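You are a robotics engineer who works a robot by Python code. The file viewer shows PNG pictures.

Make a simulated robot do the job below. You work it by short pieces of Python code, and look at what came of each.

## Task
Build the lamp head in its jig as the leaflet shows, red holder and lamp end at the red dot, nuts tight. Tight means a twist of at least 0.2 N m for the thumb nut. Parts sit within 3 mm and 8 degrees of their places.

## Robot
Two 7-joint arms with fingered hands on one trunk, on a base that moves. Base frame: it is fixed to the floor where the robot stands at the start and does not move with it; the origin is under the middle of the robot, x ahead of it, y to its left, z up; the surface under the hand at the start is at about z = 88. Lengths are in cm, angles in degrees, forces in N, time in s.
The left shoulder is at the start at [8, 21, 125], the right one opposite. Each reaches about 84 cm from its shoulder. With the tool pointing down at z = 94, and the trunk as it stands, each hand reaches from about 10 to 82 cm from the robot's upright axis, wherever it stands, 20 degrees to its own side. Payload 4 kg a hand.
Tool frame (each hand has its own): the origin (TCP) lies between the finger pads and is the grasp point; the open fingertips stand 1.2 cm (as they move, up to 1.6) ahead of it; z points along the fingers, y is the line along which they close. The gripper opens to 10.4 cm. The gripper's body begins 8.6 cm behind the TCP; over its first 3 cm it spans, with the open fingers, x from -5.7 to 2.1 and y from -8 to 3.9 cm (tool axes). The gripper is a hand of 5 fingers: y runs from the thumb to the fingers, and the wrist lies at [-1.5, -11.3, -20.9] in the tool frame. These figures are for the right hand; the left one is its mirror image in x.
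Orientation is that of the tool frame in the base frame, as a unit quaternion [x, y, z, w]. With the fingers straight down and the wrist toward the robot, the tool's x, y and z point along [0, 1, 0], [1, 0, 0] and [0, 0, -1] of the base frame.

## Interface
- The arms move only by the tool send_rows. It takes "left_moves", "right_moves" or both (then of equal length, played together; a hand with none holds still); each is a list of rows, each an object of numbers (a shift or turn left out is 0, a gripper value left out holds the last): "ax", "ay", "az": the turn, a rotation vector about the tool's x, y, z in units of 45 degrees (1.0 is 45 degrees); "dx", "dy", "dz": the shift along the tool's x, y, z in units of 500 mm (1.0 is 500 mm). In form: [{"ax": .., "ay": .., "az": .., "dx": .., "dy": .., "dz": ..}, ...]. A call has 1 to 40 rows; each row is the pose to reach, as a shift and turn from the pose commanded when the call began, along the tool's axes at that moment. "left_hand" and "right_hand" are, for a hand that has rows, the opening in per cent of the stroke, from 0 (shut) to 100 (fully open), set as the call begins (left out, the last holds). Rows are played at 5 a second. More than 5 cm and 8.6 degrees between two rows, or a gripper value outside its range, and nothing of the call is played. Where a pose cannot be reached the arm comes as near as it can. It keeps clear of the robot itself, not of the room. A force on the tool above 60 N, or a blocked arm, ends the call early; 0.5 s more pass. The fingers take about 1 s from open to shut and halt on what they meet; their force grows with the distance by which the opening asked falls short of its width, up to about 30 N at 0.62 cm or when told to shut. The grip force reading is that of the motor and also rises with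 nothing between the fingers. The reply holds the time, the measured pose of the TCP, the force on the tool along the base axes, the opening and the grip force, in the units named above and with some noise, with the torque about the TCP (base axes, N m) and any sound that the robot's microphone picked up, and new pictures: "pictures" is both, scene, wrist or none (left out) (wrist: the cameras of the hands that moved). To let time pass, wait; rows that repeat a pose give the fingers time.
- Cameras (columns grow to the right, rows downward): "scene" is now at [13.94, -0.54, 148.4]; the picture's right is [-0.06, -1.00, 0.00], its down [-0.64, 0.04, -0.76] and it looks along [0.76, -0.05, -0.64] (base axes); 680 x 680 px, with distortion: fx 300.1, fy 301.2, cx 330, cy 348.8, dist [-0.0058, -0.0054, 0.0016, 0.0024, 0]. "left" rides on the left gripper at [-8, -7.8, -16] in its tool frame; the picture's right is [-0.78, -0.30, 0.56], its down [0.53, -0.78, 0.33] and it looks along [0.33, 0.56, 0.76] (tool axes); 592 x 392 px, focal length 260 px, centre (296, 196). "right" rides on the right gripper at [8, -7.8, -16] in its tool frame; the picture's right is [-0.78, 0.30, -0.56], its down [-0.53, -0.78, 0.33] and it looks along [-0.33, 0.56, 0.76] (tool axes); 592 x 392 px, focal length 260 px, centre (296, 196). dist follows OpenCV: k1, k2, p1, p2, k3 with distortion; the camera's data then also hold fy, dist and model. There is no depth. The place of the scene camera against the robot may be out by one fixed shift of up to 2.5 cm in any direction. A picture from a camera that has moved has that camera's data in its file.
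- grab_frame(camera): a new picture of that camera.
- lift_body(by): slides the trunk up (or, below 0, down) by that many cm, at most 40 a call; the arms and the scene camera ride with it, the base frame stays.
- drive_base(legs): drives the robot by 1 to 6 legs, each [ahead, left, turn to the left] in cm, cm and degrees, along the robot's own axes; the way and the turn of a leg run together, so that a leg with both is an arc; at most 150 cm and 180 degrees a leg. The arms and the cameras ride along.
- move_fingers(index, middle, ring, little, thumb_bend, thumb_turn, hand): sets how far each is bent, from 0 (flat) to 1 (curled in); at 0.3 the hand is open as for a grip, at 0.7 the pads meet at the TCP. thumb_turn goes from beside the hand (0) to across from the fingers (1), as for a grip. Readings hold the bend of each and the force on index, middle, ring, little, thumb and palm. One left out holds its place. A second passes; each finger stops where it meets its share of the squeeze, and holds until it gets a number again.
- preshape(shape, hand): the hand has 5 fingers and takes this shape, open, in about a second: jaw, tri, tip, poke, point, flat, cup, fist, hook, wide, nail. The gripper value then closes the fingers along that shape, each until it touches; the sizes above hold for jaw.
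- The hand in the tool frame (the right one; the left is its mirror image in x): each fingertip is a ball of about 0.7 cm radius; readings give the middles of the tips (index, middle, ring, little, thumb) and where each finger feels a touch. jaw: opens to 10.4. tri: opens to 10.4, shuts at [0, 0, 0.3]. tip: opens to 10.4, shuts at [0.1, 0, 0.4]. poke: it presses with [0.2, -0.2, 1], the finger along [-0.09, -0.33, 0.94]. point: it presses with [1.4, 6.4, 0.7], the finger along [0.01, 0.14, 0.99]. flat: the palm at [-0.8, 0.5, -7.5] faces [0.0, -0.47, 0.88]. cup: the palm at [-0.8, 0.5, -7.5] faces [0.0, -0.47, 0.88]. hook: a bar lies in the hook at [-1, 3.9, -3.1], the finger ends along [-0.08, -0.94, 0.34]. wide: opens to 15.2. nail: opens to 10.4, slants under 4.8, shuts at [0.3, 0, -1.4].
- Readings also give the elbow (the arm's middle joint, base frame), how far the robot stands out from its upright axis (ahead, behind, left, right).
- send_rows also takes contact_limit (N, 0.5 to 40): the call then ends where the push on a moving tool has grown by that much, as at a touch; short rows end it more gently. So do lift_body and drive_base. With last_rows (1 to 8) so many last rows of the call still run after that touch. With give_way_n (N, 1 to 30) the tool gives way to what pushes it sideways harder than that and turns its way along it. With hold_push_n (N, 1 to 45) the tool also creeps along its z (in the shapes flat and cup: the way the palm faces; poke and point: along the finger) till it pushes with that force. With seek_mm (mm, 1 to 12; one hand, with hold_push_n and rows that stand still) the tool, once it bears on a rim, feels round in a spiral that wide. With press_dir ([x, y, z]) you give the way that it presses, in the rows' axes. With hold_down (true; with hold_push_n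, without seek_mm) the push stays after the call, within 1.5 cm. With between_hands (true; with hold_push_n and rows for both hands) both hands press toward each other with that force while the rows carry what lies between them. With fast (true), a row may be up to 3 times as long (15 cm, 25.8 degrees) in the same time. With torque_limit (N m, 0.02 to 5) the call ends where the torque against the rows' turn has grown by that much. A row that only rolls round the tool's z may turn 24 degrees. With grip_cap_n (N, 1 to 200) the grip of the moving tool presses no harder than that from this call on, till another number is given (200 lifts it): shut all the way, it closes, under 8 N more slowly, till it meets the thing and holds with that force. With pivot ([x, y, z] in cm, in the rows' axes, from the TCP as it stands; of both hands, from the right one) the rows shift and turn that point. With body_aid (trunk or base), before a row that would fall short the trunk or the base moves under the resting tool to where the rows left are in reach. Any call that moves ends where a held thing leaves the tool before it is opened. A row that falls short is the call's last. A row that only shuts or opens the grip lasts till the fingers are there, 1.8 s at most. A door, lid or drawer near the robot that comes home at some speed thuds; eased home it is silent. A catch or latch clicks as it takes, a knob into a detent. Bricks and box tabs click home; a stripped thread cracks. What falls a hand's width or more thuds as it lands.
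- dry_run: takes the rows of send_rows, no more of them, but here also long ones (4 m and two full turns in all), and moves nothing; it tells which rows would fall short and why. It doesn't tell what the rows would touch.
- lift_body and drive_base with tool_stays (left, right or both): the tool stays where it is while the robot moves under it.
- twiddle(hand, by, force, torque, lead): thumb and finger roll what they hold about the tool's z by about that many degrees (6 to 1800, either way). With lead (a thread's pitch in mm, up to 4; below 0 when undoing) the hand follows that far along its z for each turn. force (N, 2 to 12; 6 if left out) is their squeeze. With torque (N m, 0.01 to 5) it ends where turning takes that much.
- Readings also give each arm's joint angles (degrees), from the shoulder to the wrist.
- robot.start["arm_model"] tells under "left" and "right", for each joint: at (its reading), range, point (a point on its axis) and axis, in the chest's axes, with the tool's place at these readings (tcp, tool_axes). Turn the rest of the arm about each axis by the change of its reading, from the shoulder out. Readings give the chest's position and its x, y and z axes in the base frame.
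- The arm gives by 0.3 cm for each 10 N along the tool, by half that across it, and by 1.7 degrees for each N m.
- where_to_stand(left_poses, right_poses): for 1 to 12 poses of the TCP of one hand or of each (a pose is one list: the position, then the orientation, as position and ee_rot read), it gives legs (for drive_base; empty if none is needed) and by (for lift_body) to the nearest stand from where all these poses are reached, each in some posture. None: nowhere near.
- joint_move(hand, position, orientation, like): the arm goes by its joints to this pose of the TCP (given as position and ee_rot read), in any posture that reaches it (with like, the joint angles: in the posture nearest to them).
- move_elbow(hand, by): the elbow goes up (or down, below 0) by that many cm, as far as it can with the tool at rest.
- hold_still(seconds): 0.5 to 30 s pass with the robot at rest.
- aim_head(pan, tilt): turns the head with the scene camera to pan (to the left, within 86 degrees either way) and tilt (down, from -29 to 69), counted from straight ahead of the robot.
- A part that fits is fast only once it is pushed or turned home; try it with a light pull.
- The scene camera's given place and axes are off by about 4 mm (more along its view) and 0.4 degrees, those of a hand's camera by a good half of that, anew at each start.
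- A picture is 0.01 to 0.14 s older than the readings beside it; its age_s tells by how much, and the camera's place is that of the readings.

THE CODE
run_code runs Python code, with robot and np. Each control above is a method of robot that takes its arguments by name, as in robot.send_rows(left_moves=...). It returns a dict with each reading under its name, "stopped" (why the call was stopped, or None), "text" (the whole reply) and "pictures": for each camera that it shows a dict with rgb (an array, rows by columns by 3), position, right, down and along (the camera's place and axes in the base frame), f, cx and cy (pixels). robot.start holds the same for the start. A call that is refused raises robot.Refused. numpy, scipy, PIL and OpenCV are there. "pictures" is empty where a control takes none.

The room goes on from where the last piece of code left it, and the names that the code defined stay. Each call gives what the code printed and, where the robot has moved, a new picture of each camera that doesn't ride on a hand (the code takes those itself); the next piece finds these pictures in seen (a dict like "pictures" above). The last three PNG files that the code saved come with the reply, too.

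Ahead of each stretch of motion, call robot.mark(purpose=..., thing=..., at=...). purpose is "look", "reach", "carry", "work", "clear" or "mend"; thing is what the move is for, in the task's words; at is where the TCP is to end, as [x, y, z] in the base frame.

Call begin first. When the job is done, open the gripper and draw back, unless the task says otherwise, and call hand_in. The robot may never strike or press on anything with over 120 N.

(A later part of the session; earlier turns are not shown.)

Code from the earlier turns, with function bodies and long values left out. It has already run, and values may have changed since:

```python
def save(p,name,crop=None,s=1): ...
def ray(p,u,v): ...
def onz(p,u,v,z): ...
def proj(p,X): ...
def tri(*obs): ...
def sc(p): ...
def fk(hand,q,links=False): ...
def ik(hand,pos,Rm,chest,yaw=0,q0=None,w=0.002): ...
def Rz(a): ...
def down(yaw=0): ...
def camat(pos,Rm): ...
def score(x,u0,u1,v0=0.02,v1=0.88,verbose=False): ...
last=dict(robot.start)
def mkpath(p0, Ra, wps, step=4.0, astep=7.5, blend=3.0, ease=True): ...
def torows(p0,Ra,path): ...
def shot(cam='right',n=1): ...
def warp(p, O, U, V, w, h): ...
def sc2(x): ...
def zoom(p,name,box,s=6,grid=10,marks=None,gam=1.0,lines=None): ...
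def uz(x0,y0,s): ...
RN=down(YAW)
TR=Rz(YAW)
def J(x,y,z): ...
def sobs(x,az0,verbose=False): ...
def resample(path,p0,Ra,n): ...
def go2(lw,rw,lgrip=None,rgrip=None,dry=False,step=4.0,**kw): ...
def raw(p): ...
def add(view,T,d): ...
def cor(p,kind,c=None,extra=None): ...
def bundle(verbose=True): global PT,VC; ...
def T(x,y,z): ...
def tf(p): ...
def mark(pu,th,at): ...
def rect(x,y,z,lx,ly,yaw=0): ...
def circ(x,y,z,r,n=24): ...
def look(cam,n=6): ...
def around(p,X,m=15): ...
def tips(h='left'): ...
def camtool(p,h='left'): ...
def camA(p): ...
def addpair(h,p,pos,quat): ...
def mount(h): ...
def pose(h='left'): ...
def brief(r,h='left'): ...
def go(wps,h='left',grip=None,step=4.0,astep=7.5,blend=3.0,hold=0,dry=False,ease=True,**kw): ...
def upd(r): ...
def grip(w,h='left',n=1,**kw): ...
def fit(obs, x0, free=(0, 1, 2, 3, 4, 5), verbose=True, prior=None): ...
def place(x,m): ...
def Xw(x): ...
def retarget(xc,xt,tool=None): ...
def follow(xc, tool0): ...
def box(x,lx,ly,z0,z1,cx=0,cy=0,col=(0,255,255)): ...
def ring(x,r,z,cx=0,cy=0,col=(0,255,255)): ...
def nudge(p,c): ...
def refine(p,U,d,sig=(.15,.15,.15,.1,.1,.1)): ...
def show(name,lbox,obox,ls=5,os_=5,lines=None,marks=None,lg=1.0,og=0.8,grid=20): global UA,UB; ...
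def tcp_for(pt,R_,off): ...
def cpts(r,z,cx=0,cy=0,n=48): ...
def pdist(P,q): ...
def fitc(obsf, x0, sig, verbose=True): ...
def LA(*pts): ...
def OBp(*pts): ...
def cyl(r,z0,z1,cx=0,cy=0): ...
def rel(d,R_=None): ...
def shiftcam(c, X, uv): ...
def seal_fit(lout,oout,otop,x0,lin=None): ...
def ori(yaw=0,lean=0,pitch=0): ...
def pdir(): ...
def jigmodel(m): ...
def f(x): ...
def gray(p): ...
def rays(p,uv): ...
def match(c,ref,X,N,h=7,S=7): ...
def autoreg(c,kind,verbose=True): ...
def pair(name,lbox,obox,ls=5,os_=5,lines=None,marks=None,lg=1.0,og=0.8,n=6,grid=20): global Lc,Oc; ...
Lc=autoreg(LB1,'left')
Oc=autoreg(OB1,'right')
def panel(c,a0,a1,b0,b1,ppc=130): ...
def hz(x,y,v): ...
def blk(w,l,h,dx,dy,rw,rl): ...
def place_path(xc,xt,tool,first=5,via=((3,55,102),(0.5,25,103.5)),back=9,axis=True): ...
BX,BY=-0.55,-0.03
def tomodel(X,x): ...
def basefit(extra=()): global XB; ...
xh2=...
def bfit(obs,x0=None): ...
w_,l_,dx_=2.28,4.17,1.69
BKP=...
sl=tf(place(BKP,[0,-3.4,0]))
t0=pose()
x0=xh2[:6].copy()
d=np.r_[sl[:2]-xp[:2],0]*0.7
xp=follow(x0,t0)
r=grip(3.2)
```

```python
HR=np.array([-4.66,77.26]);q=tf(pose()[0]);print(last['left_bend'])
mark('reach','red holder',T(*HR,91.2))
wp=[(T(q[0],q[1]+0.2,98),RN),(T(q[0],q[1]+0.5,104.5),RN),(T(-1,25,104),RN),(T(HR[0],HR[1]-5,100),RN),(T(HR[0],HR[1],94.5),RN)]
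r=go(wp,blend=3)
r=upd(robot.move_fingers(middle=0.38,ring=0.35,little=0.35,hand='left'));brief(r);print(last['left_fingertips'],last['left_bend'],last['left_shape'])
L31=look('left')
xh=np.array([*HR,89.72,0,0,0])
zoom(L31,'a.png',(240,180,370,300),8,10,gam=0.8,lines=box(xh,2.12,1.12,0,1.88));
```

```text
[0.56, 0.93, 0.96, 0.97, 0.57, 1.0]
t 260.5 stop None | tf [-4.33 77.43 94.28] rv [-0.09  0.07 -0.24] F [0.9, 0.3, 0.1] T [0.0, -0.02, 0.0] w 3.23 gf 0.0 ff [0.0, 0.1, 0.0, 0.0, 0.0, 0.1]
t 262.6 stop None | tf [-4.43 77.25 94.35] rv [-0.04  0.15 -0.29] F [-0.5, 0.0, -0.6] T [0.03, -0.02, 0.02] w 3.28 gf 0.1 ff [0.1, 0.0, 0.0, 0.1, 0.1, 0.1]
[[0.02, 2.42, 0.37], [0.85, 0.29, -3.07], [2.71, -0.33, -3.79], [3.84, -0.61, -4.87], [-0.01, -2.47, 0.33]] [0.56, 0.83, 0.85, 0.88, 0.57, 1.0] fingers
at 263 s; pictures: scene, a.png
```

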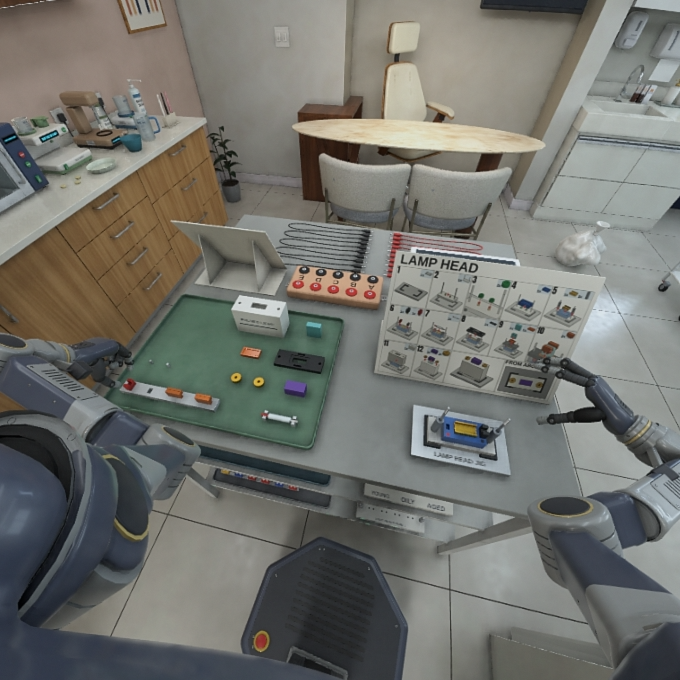

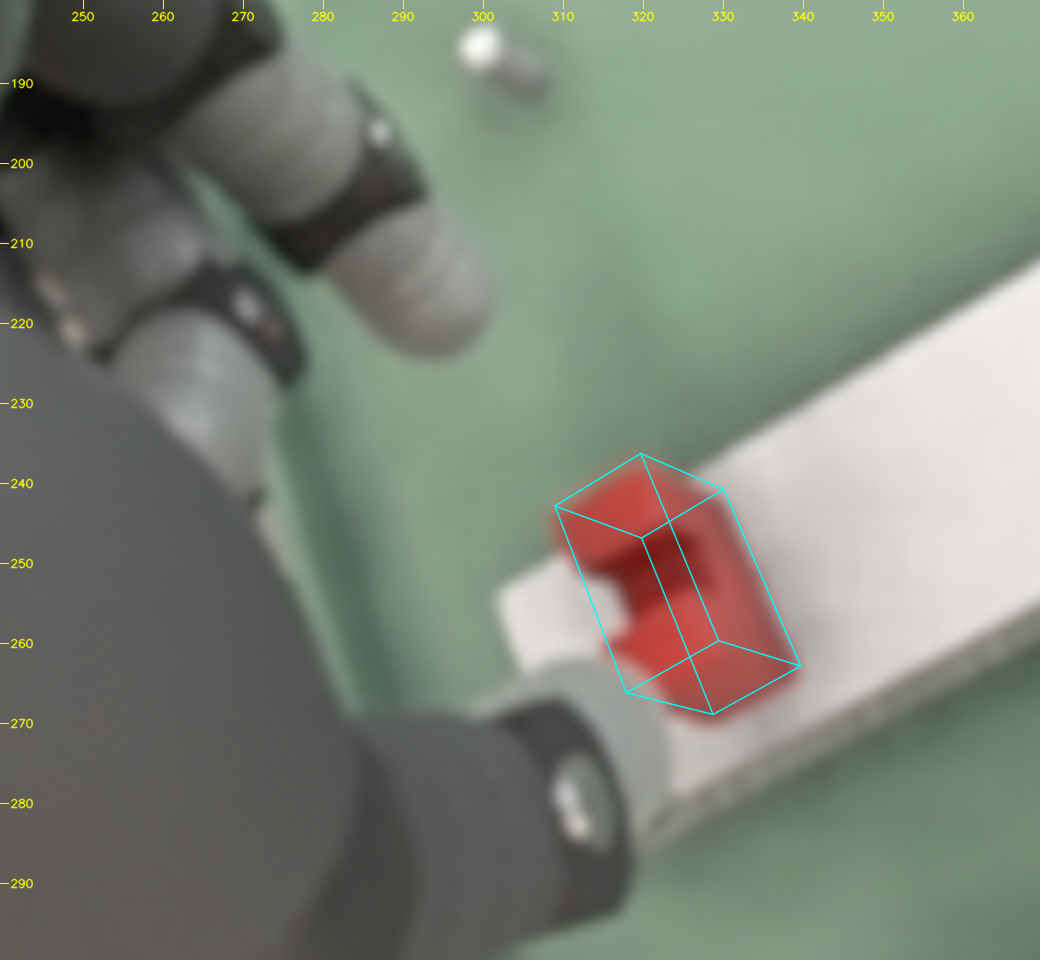

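```python
u=uz(240,180,8)
xh=fitc(lambda:[(L31,[[1.06,.56,1.88],[1.06,-.56,1.88],[-1.06,-.56,0],[-1.06,.56,0],[-.4,.56,1.88]],[u(*p) for p in[(548,517),(641,463),(803,676),(711,729),(603,646)]],'p')],xh,[1,1,0,0,0,1])
g=tcp_for(T(xh[0],xh[1],89.72+1.15),RN,np.array([0.0,0.0,0.3]))
r=go([(g+[0,0,2.0],RN)],step=0.5,grip_cap_n=10);print(last['left_fingertips'],last['left_bend'],last['left_shape'])
```

```text
fit [-4.77 77.31 89.72  0.    0.    0.24] 
 sd [0.02 0.02 0.   0.   0.   0.68] 
 res [[0.7, 0.1, -0.2, 0.2, -0.3, 0.2, 0.2, -0.4, -0.1, -0.2]]
t 263.9 stop None | tf [-4.8  77.43 92.96] rv [-0.16  0.1   0.19] F [0.0, -0.6, -0.5] T [-0.01, -0.01, 0.05] w 3.28 gf 0.1 ff [0.0, 0.0, 0.0, 0.0, 0.1, 0.0]
[[0.02, 2.42, 0.37], [1.06, 1.64, -1.68], [2.74, 0.6, -2.68], [3.85, 0.32, -3.65], [-0.01, -2.47, 0.33]] [0.56, 0.73, 0.78, 0.79, 0.58, 1.0] fingers
at 264 s; pictures: scene
```

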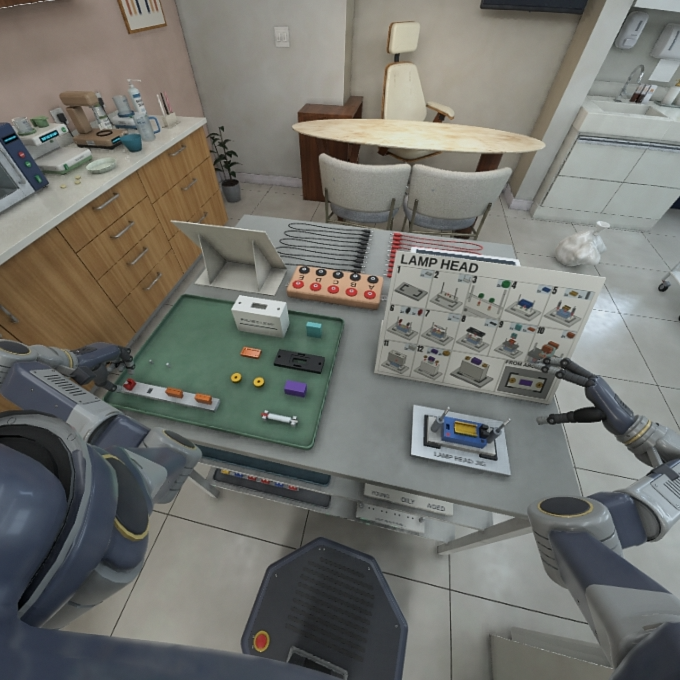

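```python
r=upd(robot.move_fingers(middle=0.38,ring=0.35,little=0.35,hand='left'));brief(r);print(last['left_fingertips'],last['left_bend'],last['left_shape'])
```

```text
t 265.2 stop None | tf [-4.81 77.43 92.96] rv [-0.15  0.09  0.19] F [-1.2, -0.5, -0.1] T [-0.01, 0.02, 0.02] w 3.28 gf 0.1 ff [0.1, 0.0, 0.1, 0.0, 0.1, 0.1]
[[0.02, 2.42, 0.37], [1.15, 3.09, -0.81], [2.7, 1.89, -1.59], [3.8, 0.89, -3.02], [-0.01, -2.47, 0.33]] [0.56, 0.58, 0.71, 0.75, 0.58, 1.0] fingers
at 265 s; pictures: scene
```

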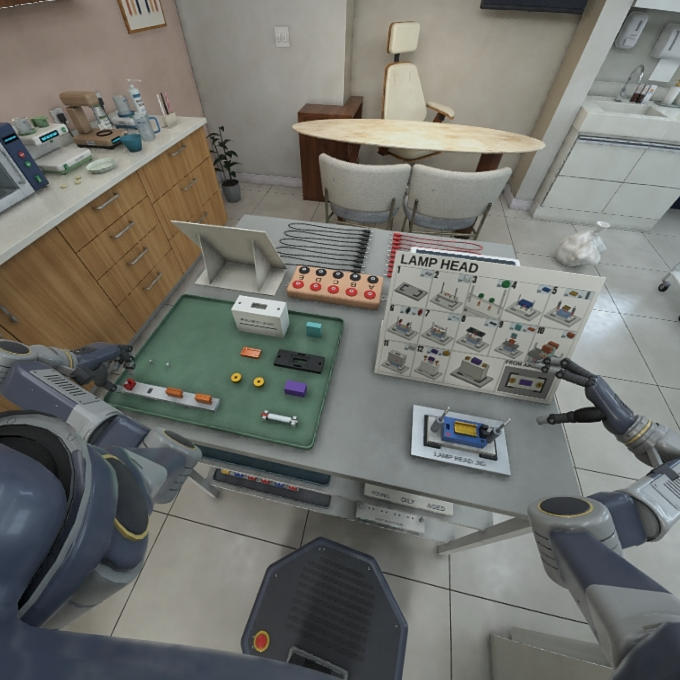

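```python
r=go([(g,RN)],step=0.4,ease=False,contact_limit=3);print(last['left_fingertips'],last['left_bend'])
r=upd(robot.move_fingers(index=0.7,thumb_bend=0.7,hand='left'));brief(r);print(last['left_fingertips'],last['left_bend'],last.get('left_touch'))
L32=look('left');tg0=pose()
zoom(L32,'a.png',(240,180,340,280),8,10,gam=0.8,lines=box(xh,2.12,1.12,0,1.88));
```

```text
t 266.7 stop None | tf [-4.79 77.24 91.33] rv [-0.02 -0.19  0.08] F [0.9, 0.6, -1.0] T [-0.02, 0.01, -0.02] w 3.28 gf 0.1 ff [0.0, 0.1, 0.0, 0.1, 0.0, 0.0]
[[0.02, 2.42, 0.37], [1.18, 3.73, -0.22], [2.69, 3.11, -0.91], [3.8, 1.33, -2.4], [-0.01, -2.47, 0.33]] [0.57, 0.49, 0.56, 0.72, 0.57, 1.0]
t 268.1 stop None | tf [-5.18 77.33 91.25] rv [ 0.04 -0.09  0.04] F [-5.3, 0.4, 3.8] T [0.0, 0.05, 0.03] w 1.86 gf 4.9 ff [2.1, 0.1, 0.1, 0.0, 8.0, 0.0]
[[-0.73, 2.07, 0.73], [1.09, 4.41, 0.29], [2.65, 3.74, -0.53], [3.8, 1.7, -2.09], [0.21, -1.1, 0.44]] [0.56, 0.42, 0.49, 0.69, 0.69, 1.0] [[-0.69, 1.65, 0.71], None, None, None, [0.1, -0.51, 0.37]]
at 268 s; pictures: scene, a.png
```

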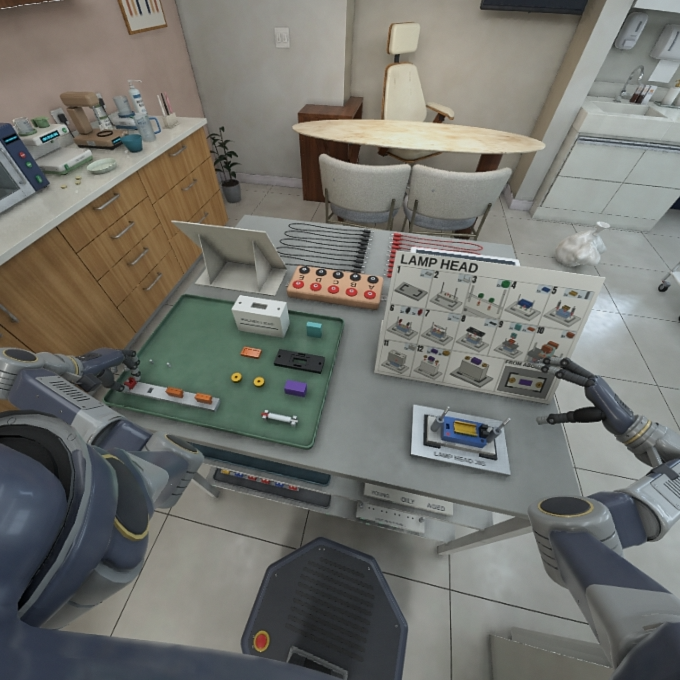

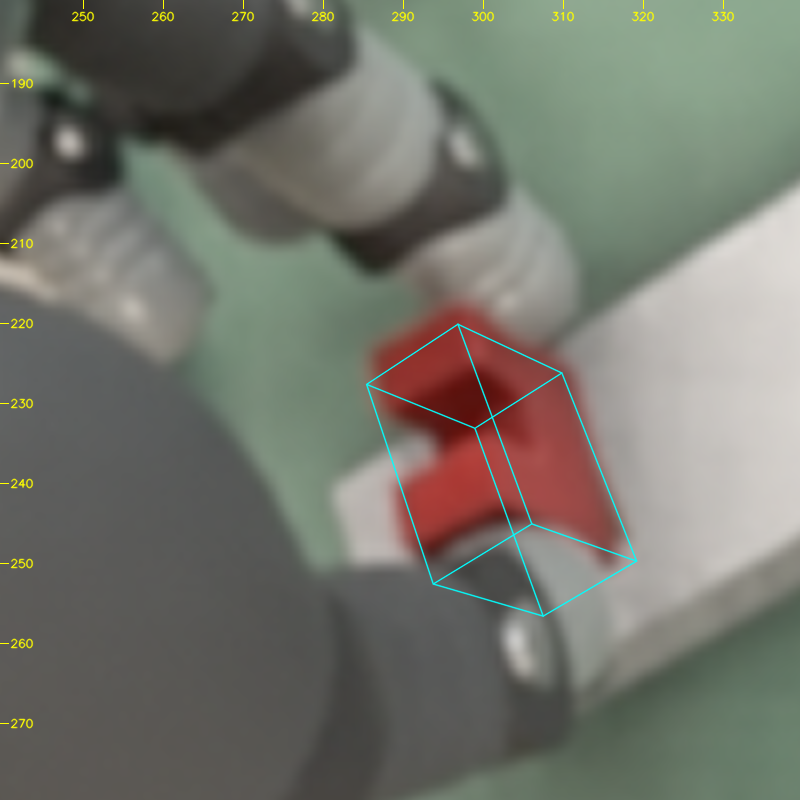

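```python
mark('mend','red holder',g+TR@[0,-0.2,0])
r=upd(robot.move_fingers(index=0.54,middle=0.54,thumb_bend=0.6,hand='left'));brief(r);print(last['left_fingertips'],last['left_bend'],last.get('left_touch'))
r=go([(g+TR@[0.05,-0.2,0.1],RN)],hold=1);print(last['left_fingertips'],last['left_bend'],last.get('left_touch'))
L32=look('left')
zoom(L32,'a.png',(240,180,340,280),8,10,gam=0.8,lines=box(xh,2.12,1.12,0,1.88),marks=tips());
```

```text
t 269.3 stop None | tf [-4.73 77.35 91.09] rv [ 0.02 -0.1  -0.29] F [-0.6, -0.3, 0.6] T [-0.01, 0.02, 0.02] w 3.53 gf 0.0 ff [0.0, 0.0, 0.1, 0.1, 0.0, 0.1]
[[-0.63, 2.81, 0.58], [1.05, 3.05, 0.4], [2.71, 4.37, -0.1], [3.85, 2.18, -1.7], [0.31, -2.12, 0.35]] [0.52, 0.52, 0.43, 0.63, 0.6, 1.0] None
t 270.2 stop None | tf [-4.76 77.   91.31] rv [ 0.01 -0.09  0.19] F [0.5, 0.1, -0.3] T [0.02, -0.01, -0.03] w 3.66 gf 0.0 ff [0.0, 0.0, 0.0, 0.0, 0.0, 0.1]
[[-0.59, 3.01, 0.4], [1.11, 2.85, 0.43], [2.66, 4.91, -0.03], [3.91, 2.93, -1.49], [0.31, -2.12, 0.35]] [0.52, 0.54, 0.38, 0.56, 0.61, 1.0] None
at 270 s; pictures: scene, a.png
```

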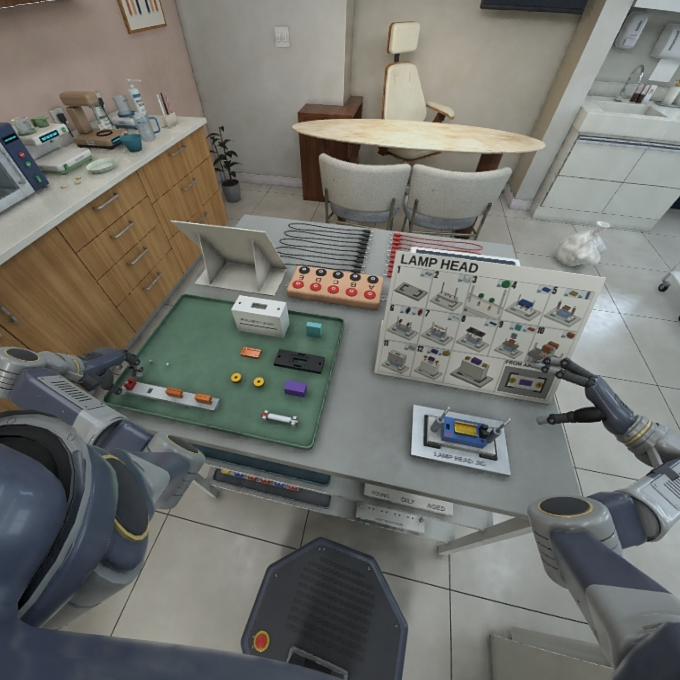

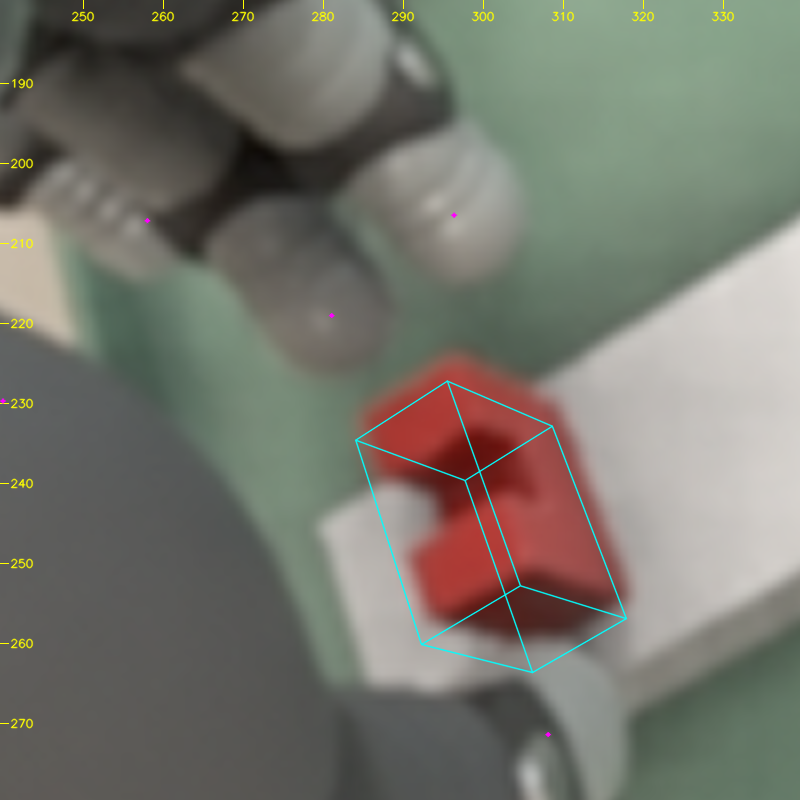

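```python
r=upd(robot.move_fingers(index=0.7,middle=0.7,thumb_bend=0.69,hand='left'));brief(r);print(last['left_fingertips'],last['left_bend'],last.get('left_touch'))
L33=look('left');tg0=pose()
zoom(L33,'a.png',(255,195,335,275),10,10,gam=0.8,lines=box(xh,2.12,1.12,0,1.88),marks=tips());
```

```text
t 271.5 stop None | tf [-4.95 77.22 91.56] rv [ 0.14 -0.05  0.5 ] F [-4.0, 1.6, 3.9] T [0.02, 0.03, 0.03] w 1.9 gf 6.2 ff [2.3, 2.2, 0.0, 0.1, 8.5, 0.1]
[[-0.81, 2.37, 0.58], [1.11, 2.2, 0.79], [2.77, 5.3, 0.0], [4.03, 3.42, -1.46], [0.15, -0.89, 0.33]] [0.55, 0.56, 0.35, 0.52, 0.69, 1.0] [[-0.48, 2.01, 0.43], [0.69, 1.83, 0.69], None, None, [0.05, -0.34, 0.49]]
at 271 s; pictures: scene, a.png
```

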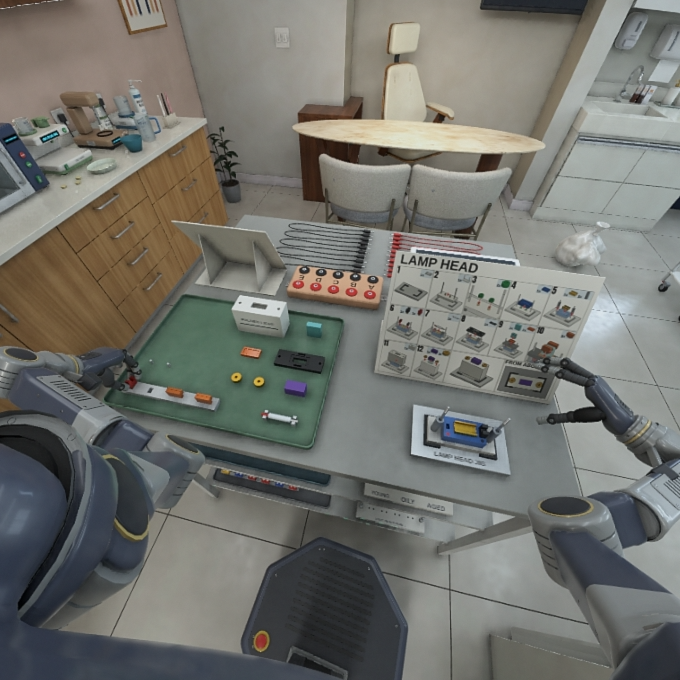

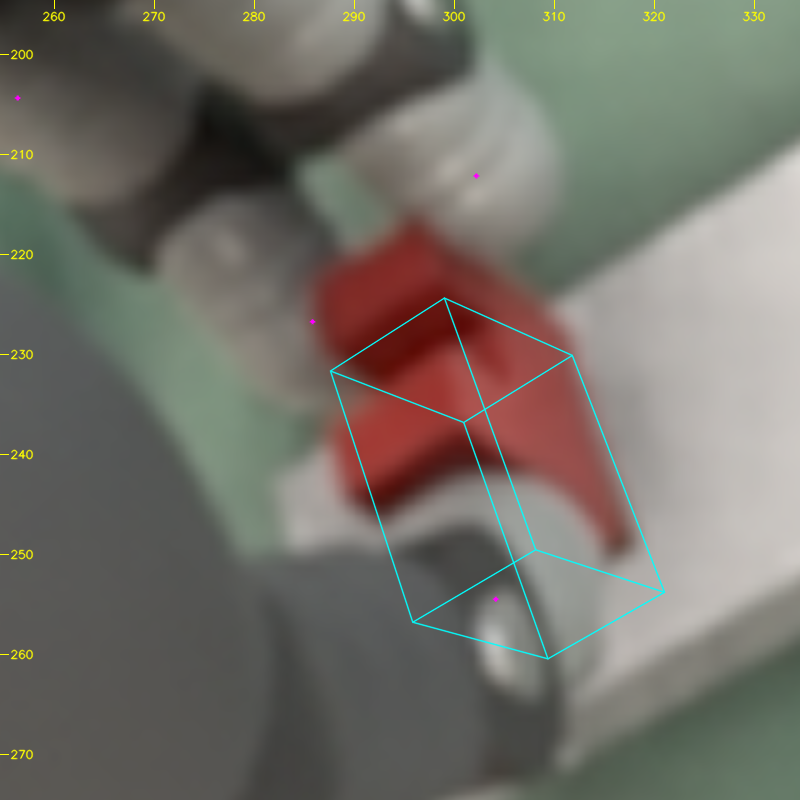

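```python
r=go([rel([-0.6,0,0])],step=0.2,ease=False,hold=2);print(last['left_fingertips'],last['left_bend'],last.get('left_touch'),last.get('left_mean force'))
L33=look('left');tg0=pose()
zoom(L33,'a.png',(255,195,335,275),10,10,gam=0.8,lines=box(xh,2.12,1.12,0,1.88),marks=tips());
```

```text
t 273.1 stop None | tf [-5.22 77.13 91.44] rv [-0.05 -0.17  0.27] F [0.5, 0.3, 1.1] T [-0.01, -0.02, 0.0] w 1.94 gf 3.2 ff [2.6, 1.7, 0.1, 0.0, 2.7, 0.1]
[[-0.71, 2.41, 0.57], [1.18, 2.05, 0.79], [2.77, 5.3, 0.0], [3.99, 3.54, -1.37], [0.15, -0.89, 0.33]] [0.55, 0.58, 0.35, 0.5, 0.69, 1.0] [[-0.55, 1.91, 0.56], [0.56, 1.86, 0.68], None, None, [0.13, -0.33, 0.43]] [1.01, 1.14, 1.18]
at 273 s; pictures: scene, a.png
```

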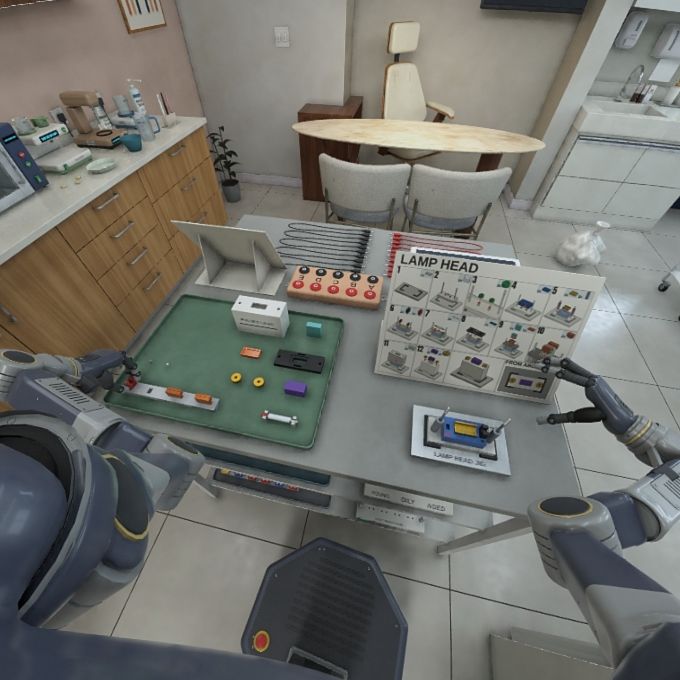

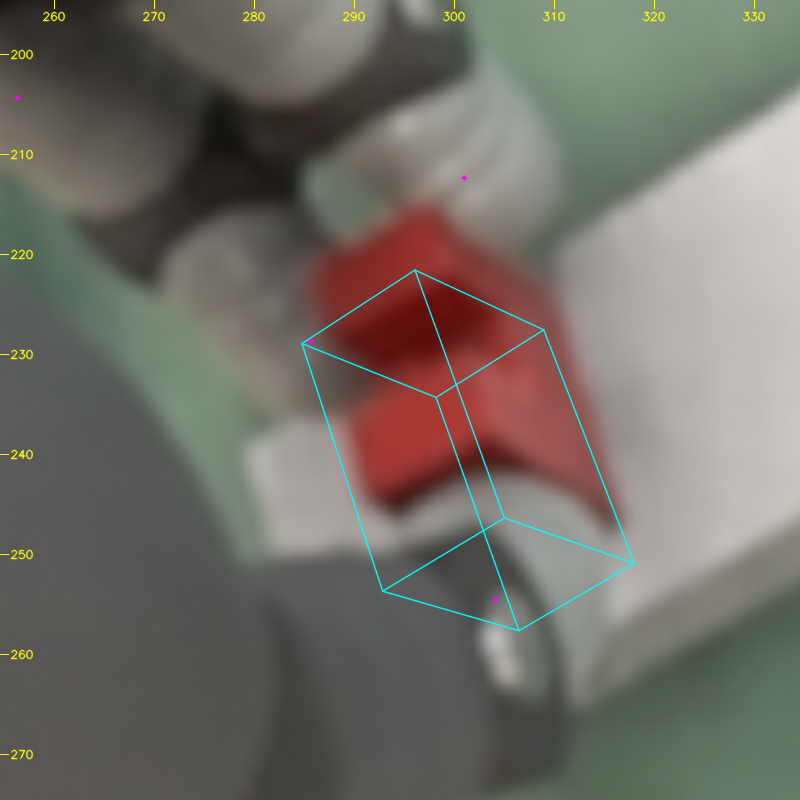

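```python
mark('mend','red holder',g)
r=upd(robot.move_fingers(index=0.5,middle=0.5,thumb_bend=0.57,hand='left'));brief(r)
r=go([rel([0.2,0,1.2]),(g+[0,0,3.2],RN)],step=1.0,blend=0.5)
r=upd(robot.preshape(shape='tip',hand='left'));brief(r);print(last['left_fingertips'])
L34=look('left')
zoom(L34,'a.png',(290,215,370,290),10,10,gam=0.8,lines=box(xh,2.12,1.12,0,1.88));
```

```text
t 274.4 stop None | tf [-5.24 77.11 91.44] rv [-0.05 -0.13  0.24] F [-0.2, -1.2, -0.3] T [-0.04, -0.01, -0.02] w 4.52 gf 0.0 ff [0.0, 0.0, 0.0, 0.0, 0.0, 0.0]
t 275.9 stop None | tf [-4.92 77.3  94.32] rv [-0.   -0.14 -0.26] F [0.3, 0.3, 0.5] T [-0.02, -0.01, 0.01] w 4.47 gf 0.1 ff [0.1, 0.1, 0.0, 0.1, 0.1, 0.0]
t 276.8 stop None | tf [-4.93 77.3  94.3 ] rv [-0.01 -0.14 -0.23] F [-0.1, 0.2, 0.2] T [0.01, 0.01, -0.02] w 9.47 gf 0.0 ff [0.0, 0.0, 0.0, 0.1, 0.0, 0.1]
[[-0.06, 5.54, 0.29], [0.89, -0.35, -4.6], [2.52, -0.69, -5.23], [3.64, -0.94, -5.88], [0.01, -5.89, 0.17]]
at 280 s; pictures: scene, a.png
```

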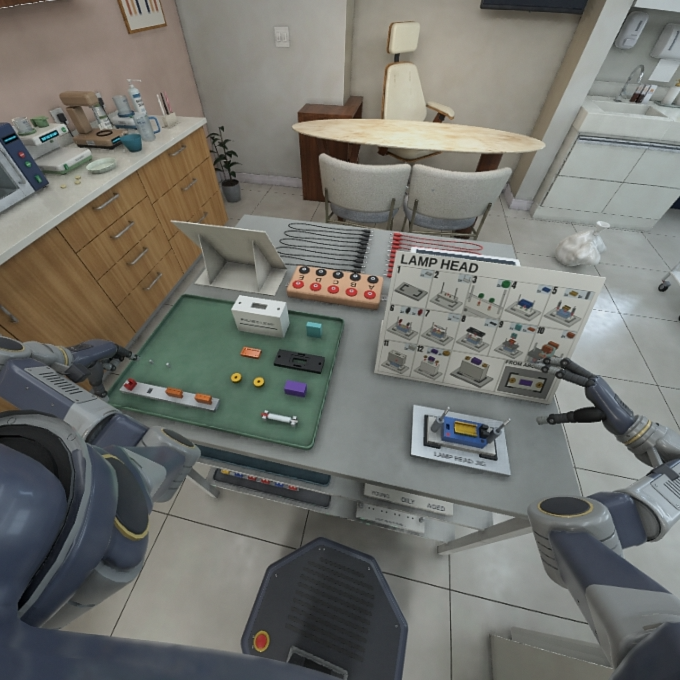

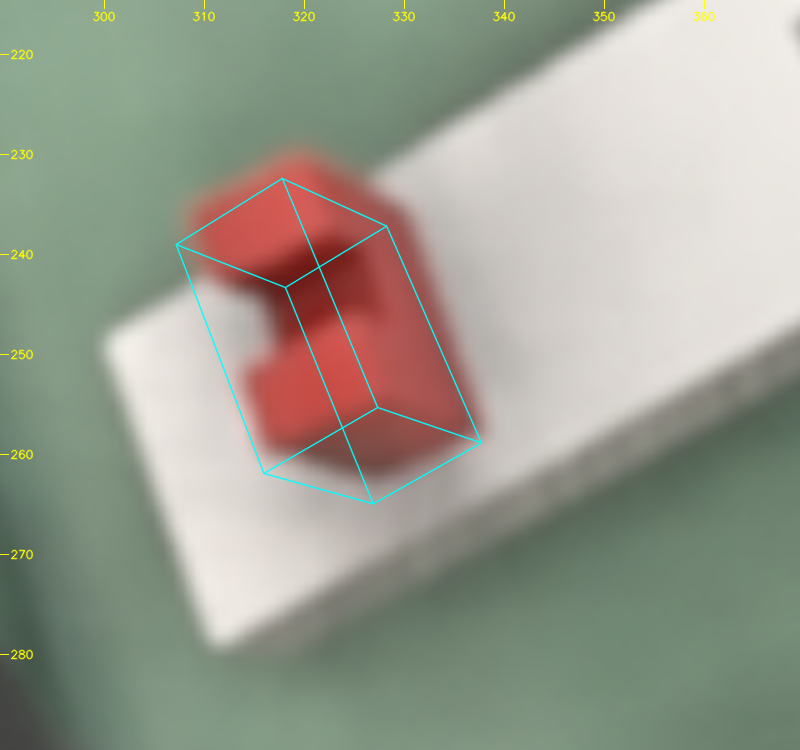

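```python
u=uz(290,215,10)
xh=fitc(lambda:[(L34,[[1.06,.56,1.88],[1.06,-.56,1.88],[-1.06,-.56,0],[-1.06,.56,0],[-1.06,.56,1.88],[1.06,-.56,0]],[u(*p) for p in[(183,210),(301,143),(489,430),(375,483),(268,454),(410,210)]],'p')],xh,[1,1,0,0,0,3])
g=tcp_for(T(xh[0],xh[1],89.72+1.15),RN,np.array([0.0,0.0,0.3]))
r=go([(g+[0,0,1.0],RN)],grip=3.2,step=0.7)
r=go([(g,RN)],step=0.4,ease=False,contact_limit=3)
r=grip(0,n=5,grip_cap_n=9);tg0=pose()
mark('carry','red holder',T(BX,BY+3.4,94.75))
r=go([rel([0,0,1.8])],step=0.5,ease=False,contact_limit=6);print(last.get('left_touch'))
r=upd(robot.move_fingers(middle=0.38,ring=0.35,little=0.35,hand='left'));brief(r);print(last['left_fingertips'],last['left_bend'],last.get('left_touch'))
L35=look('left');xp=follow(xh,tg0)
zoom(L35,'a.png',(255,195,335,275),9,10,gam=0.8,lines=box(xp,2.12,1.12,0,1.88));
```

```text
fit [-4.67 77.14 89.72  0.    0.   -3.58] 
 sd [0.02 0.02 0.   0.   0.   0.83] 
 res [[1.0, 0.6, 0.1, 1.4, -0.2, -0.1, 0.1, -0.1, -0.1, -0.3, -0.5, -0.4]]
t 283.3 stop None | tf [-4.65 77.14 92.12] rv [-0.04 -0.11  0.26] F [-0.3, 0.9, 0.1] T [-0.02, -0.02, 0.01] w 3.7 gf 4.8 ff [0.0, 0.1, 0.1, 0.1, 0.0, 0.1]
t 284.3 stop None | tf [-4.68 77.08 91.19] rv [ 0.28  0.1  -0.06] F [0.9, -0.8, -0.6] T [-0.01, 0.0, 0.01] w 3.17 gf 0.1 ff [0.0, 0.0, 0.1, 0.0, 0.0, 0.0]
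t 286.2 stop None | tf [-4.67 77.09 91.2 ] rv [ 0.28  0.09 -0.02] F [-0.8, 0.8, -0.6] T [-0.02, -0.01, 0.0] w 1.92 gf 8.8 ff [8.2, 0.0, 0.0, 0.1, 8.2, 0.0]
   tips [[-0.13, 1.43, 0.4], [0.85, -0.28, -5.64], [2.37, -0.62, -6.35], [3.6, -0.79, -6.91], [0.03, -1.83, 0.34]] 
   touch [[-0.01, 0.93, 0.37], None, None, None, [-0.2, -1.31, 0.31]]
t 287.4 stop None | tf [-4.64 77.19 93.01] rv [ 0.36  0.27 -0.01] F [-0.7, -0.2, 0.7] T [0.0, -0.02, -0.01] w 1.92 gf 9.0 ff [8.1, 0.1, 0.0, 0.0, 8.1, 0.0]
[[0.02, 0.88, 0.36], None, None, None, [-0.06, -1.31, 0.23]]
t 288.7 stop None | tf [-4.64 77.18 93.  ] rv [ 0.3   0.27 -0.02] F [0.1, 0.2, -0.8] T [-0.03, 0.0, -0.01] w 1.66 gf 8.4 ff [8.2, 0.0, 0.0, 0.0, 8.2, 0.0]
[[-0.13, 1.43, 0.4], [0.94, -0.33, -4.91], [2.72, -0.61, -5.62], [3.56, -0.69, -6.41], [0.03, -1.83, 0.34]] [0.65, 0.94, 0.95, 0.98, 0.61, 1.0] [[0.0, 0.98, 0.35], None, None, None, [-0.12, -1.28, 0.19]]
at 289 s; pictures: scene, a.png
```

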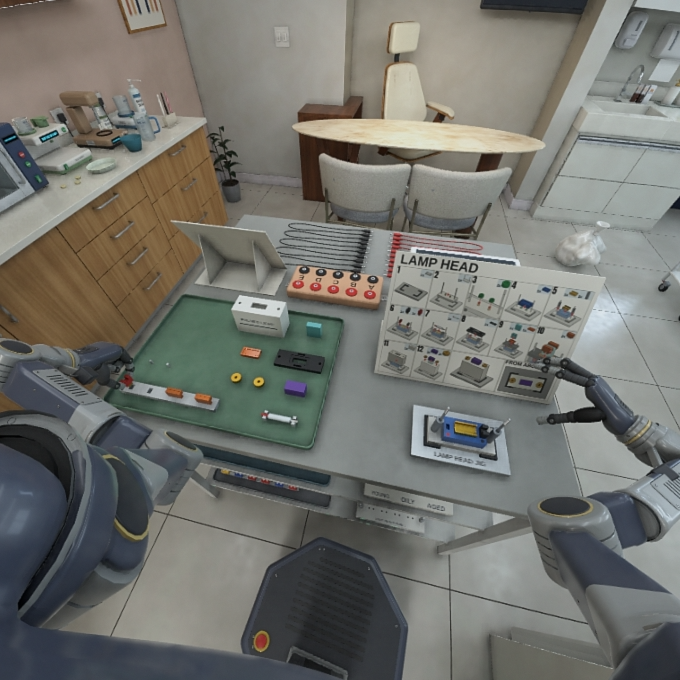

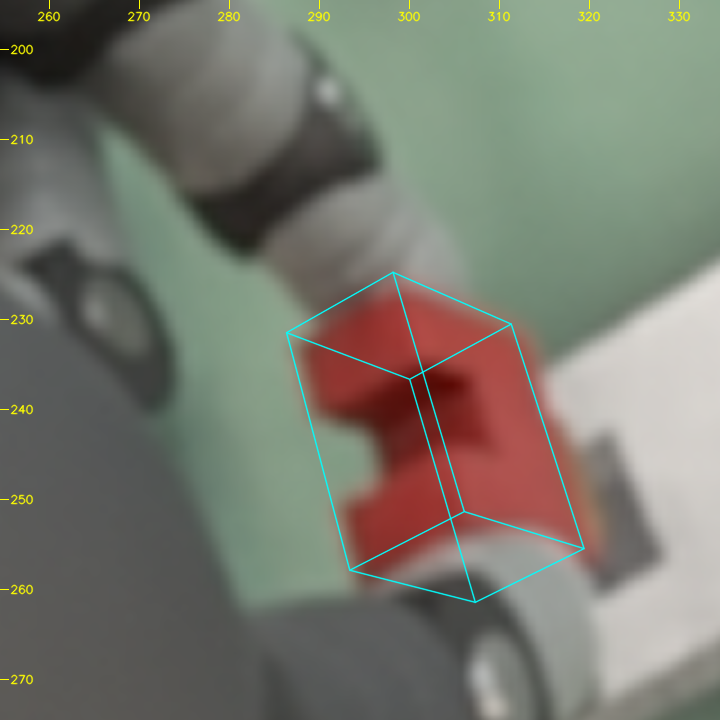

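```python
xhr=xp.copy();xhr[5]=0;tg0=pose()
g,R_=retarget(xhr,[-0.46,3.25,95.0,0,0,0],tg0)
r=go([rel([0,0,4]),(T(-3,66,100),RN),(T(-1,28,104.5),R_),(g+TR@[0,-0.2,8.3],R_)],step=3.0);print(last['left_fingertips'],last['left_bend'],last.get('left_touch'))
ft=np.array(last['left_fingertips'])
if ft[1,1]>2.4 and ft[2,1]>2.2:
    r=go([(g,R_)],step=1.5,hold=1);print(last['left_fingertips'],last.get('left_touch'))
    xp=follow(xhr,tg0);print(xp)
    pair('a.png',(275,210,365,290),(20,195,95,275),9,10,og=0.7,lg=0.7,grid=10)
    basefit()
```

```text
t 295.3 stop None | tf [ -0.52   2.96 105.1 ] rv [ 0.16  0.13 -0.01] F [-0.1, 0.5, -0.3] T [0.01, 0.03, 0.0] w 1.67 gf 8.0 ff [7.9, 0.0, 0.1, 0.0, 7.9, 0.0]
[[-0.13, 1.43, 0.4], [0.97, -0.27, -4.81], [2.71, -0.58, -5.45], [3.61, -0.72, -6.33], [0.01, -1.79, 0.23]] [0.65, 0.93, 0.94, 0.97, 0.61, 1.0] [[0.0, 1.05, 0.34], None, None, None, [-0.08, -1.32, 0.22]]
at 295 s; pictures: scene
```

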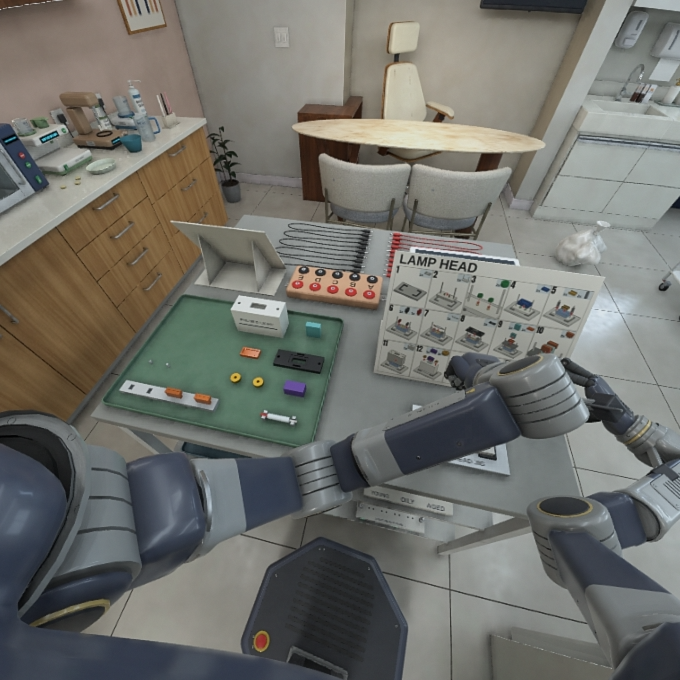

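```python
r=upd(robot.move_fingers(middle=0.3,ring=0.3,little=0.3,hand='left'));brief(r);print(last['left_fingertips'],last['left_bend'],last.get('left_touch'),last['left_shape'])
```

```text
t 296.6 stop None | tf [ -0.46   2.97 104.9 ] rv [ 0.14  0.09 -0.06] F [0.1, 0.7, 0.1] T [-0.02, 0.01, -0.03] w 1.67 gf 7.8 ff [7.9, 0.1, 0.0, 0.0, 7.9, 0.0]
[[-0.13, 1.43, 0.4], [1.03, -0.03, -3.82], [2.68, -0.4, -4.38], [3.77, -0.57, -5.47], [0.01, -1.79, 0.23]] [0.65, 0.87, 0.88, 0.91, 0.61, 1.0] [[0.06, 0.98, 0.35], None, None, None, [-0.12, -1.19, 0.23]] fingers
at 297 s; pictures: scene
```

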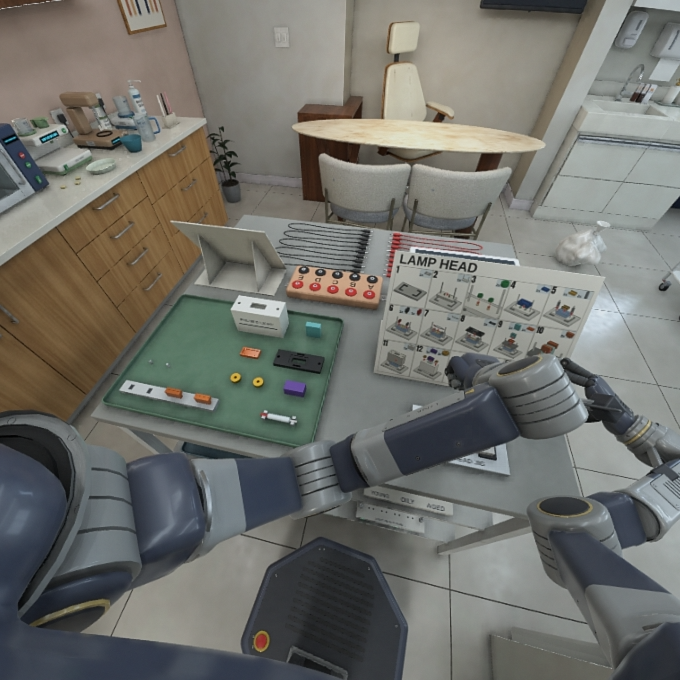

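```python
for i in range(7):
    r=upd(robot.move_fingers(middle=0.2,ring=0.2,little=0.2,hand='left'));ft=np.array(last['left_fingertips'])
    print(r['t'],ft[1:4].tolist(),last['left_bend'],last['left_finger forces'])
    if (ft[1,1]>1.9 and ft[2,1]>1.9) or last['left_finger forces'][0]<4:break
print(last.get('left_touch'))
```

```text
297.9 [[1.05, 0.51, -2.79], [2.6, 0.09, -3.33], [3.85, -0.3, -4.39]] [0.65, 0.81, 0.82, 0.84, 0.61, 1.0] [7.9, 0.0, 0.0, 0.0, 8.0, 0.0]
299.1 [[1.21, 1.49, -1.76], [2.74, 0.95, -2.33], [3.84, 0.41, -3.45]] [0.64, 0.74, 0.76, 0.78, 0.62, 1.0] [8.4, 0.1, 0.0, 0.0, 8.3, 0.0]
300.3 [[1.06, 2.49, -1.01], [2.74, 2.05, -1.53], [3.8, 1.09, -2.94]] [0.64, 0.64, 0.69, 0.74, 0.62, 1.0] [8.5, 0.0, 0.0, 0.0, 8.4, 0.0]
[[0.02, 0.98, 0.39], None, None, None, [-0.16, -1.18, 0.28]]
at 300 s; pictures: scene
```

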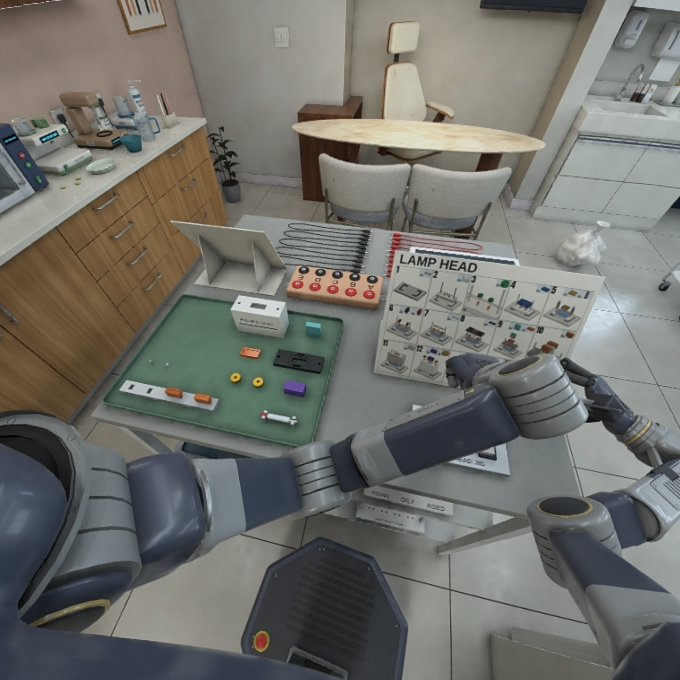

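```python
r=go([(g+[0,0,4],R_),(g-[0,0,0.15],R_)],step=1.3,hold=1);print(last['left_fingertips'],last.get('left_touch'))
xp=follow(xhr,tg0);print(xp)
pair('a.png',(275,210,365,290),(20,195,95,275),9,10,og=0.7,lg=0.7,grid=10)
basefit();
```

```text
t 302.3 stop None | tf [-0.56  3.38 96.19] rv [0.16 0.09 0.01] F [-0.7, 0.0, -0.4] T [-0.04, -0.02, -0.02] w 1.67 gf 7.9 ff [8.2, 0.0, 0.1, 0.0, 8.2, 0.1]
[[-0.21, 1.42, 0.47], [1.09, 2.65, -0.97], [2.71, 2.06, -1.47], [3.96, 1.14, -2.93], [0.0, -1.82, 0.19]] [[-0.04, 1.0, 0.39], None, None, None, [-0.18, -1.21, 0.12]]
[-0.55  3.43 94.71 -0.13  0.    0.02]
left reg n 18 [ 0.09  0.15  0.15  0.07 -0.06  0.06] med err 0.19 max 1.1
right reg n 32 [-0.08  0.24 -0.03  0.04 -0.03  0.06] med err 0.09 max 0.4
fit [-0.45 -0.04 91.07  0.    0.   -0.34] 
 sd [0.05 0.03 0.   0.   0.   0.4 ] 
 res [[0.2, -1.3], [-0.3, -0.9], [-0.5, -0.3], [0.1, -0.1], [1.9, -0.6]]
at 302 s; pictures: scene, a.png
```

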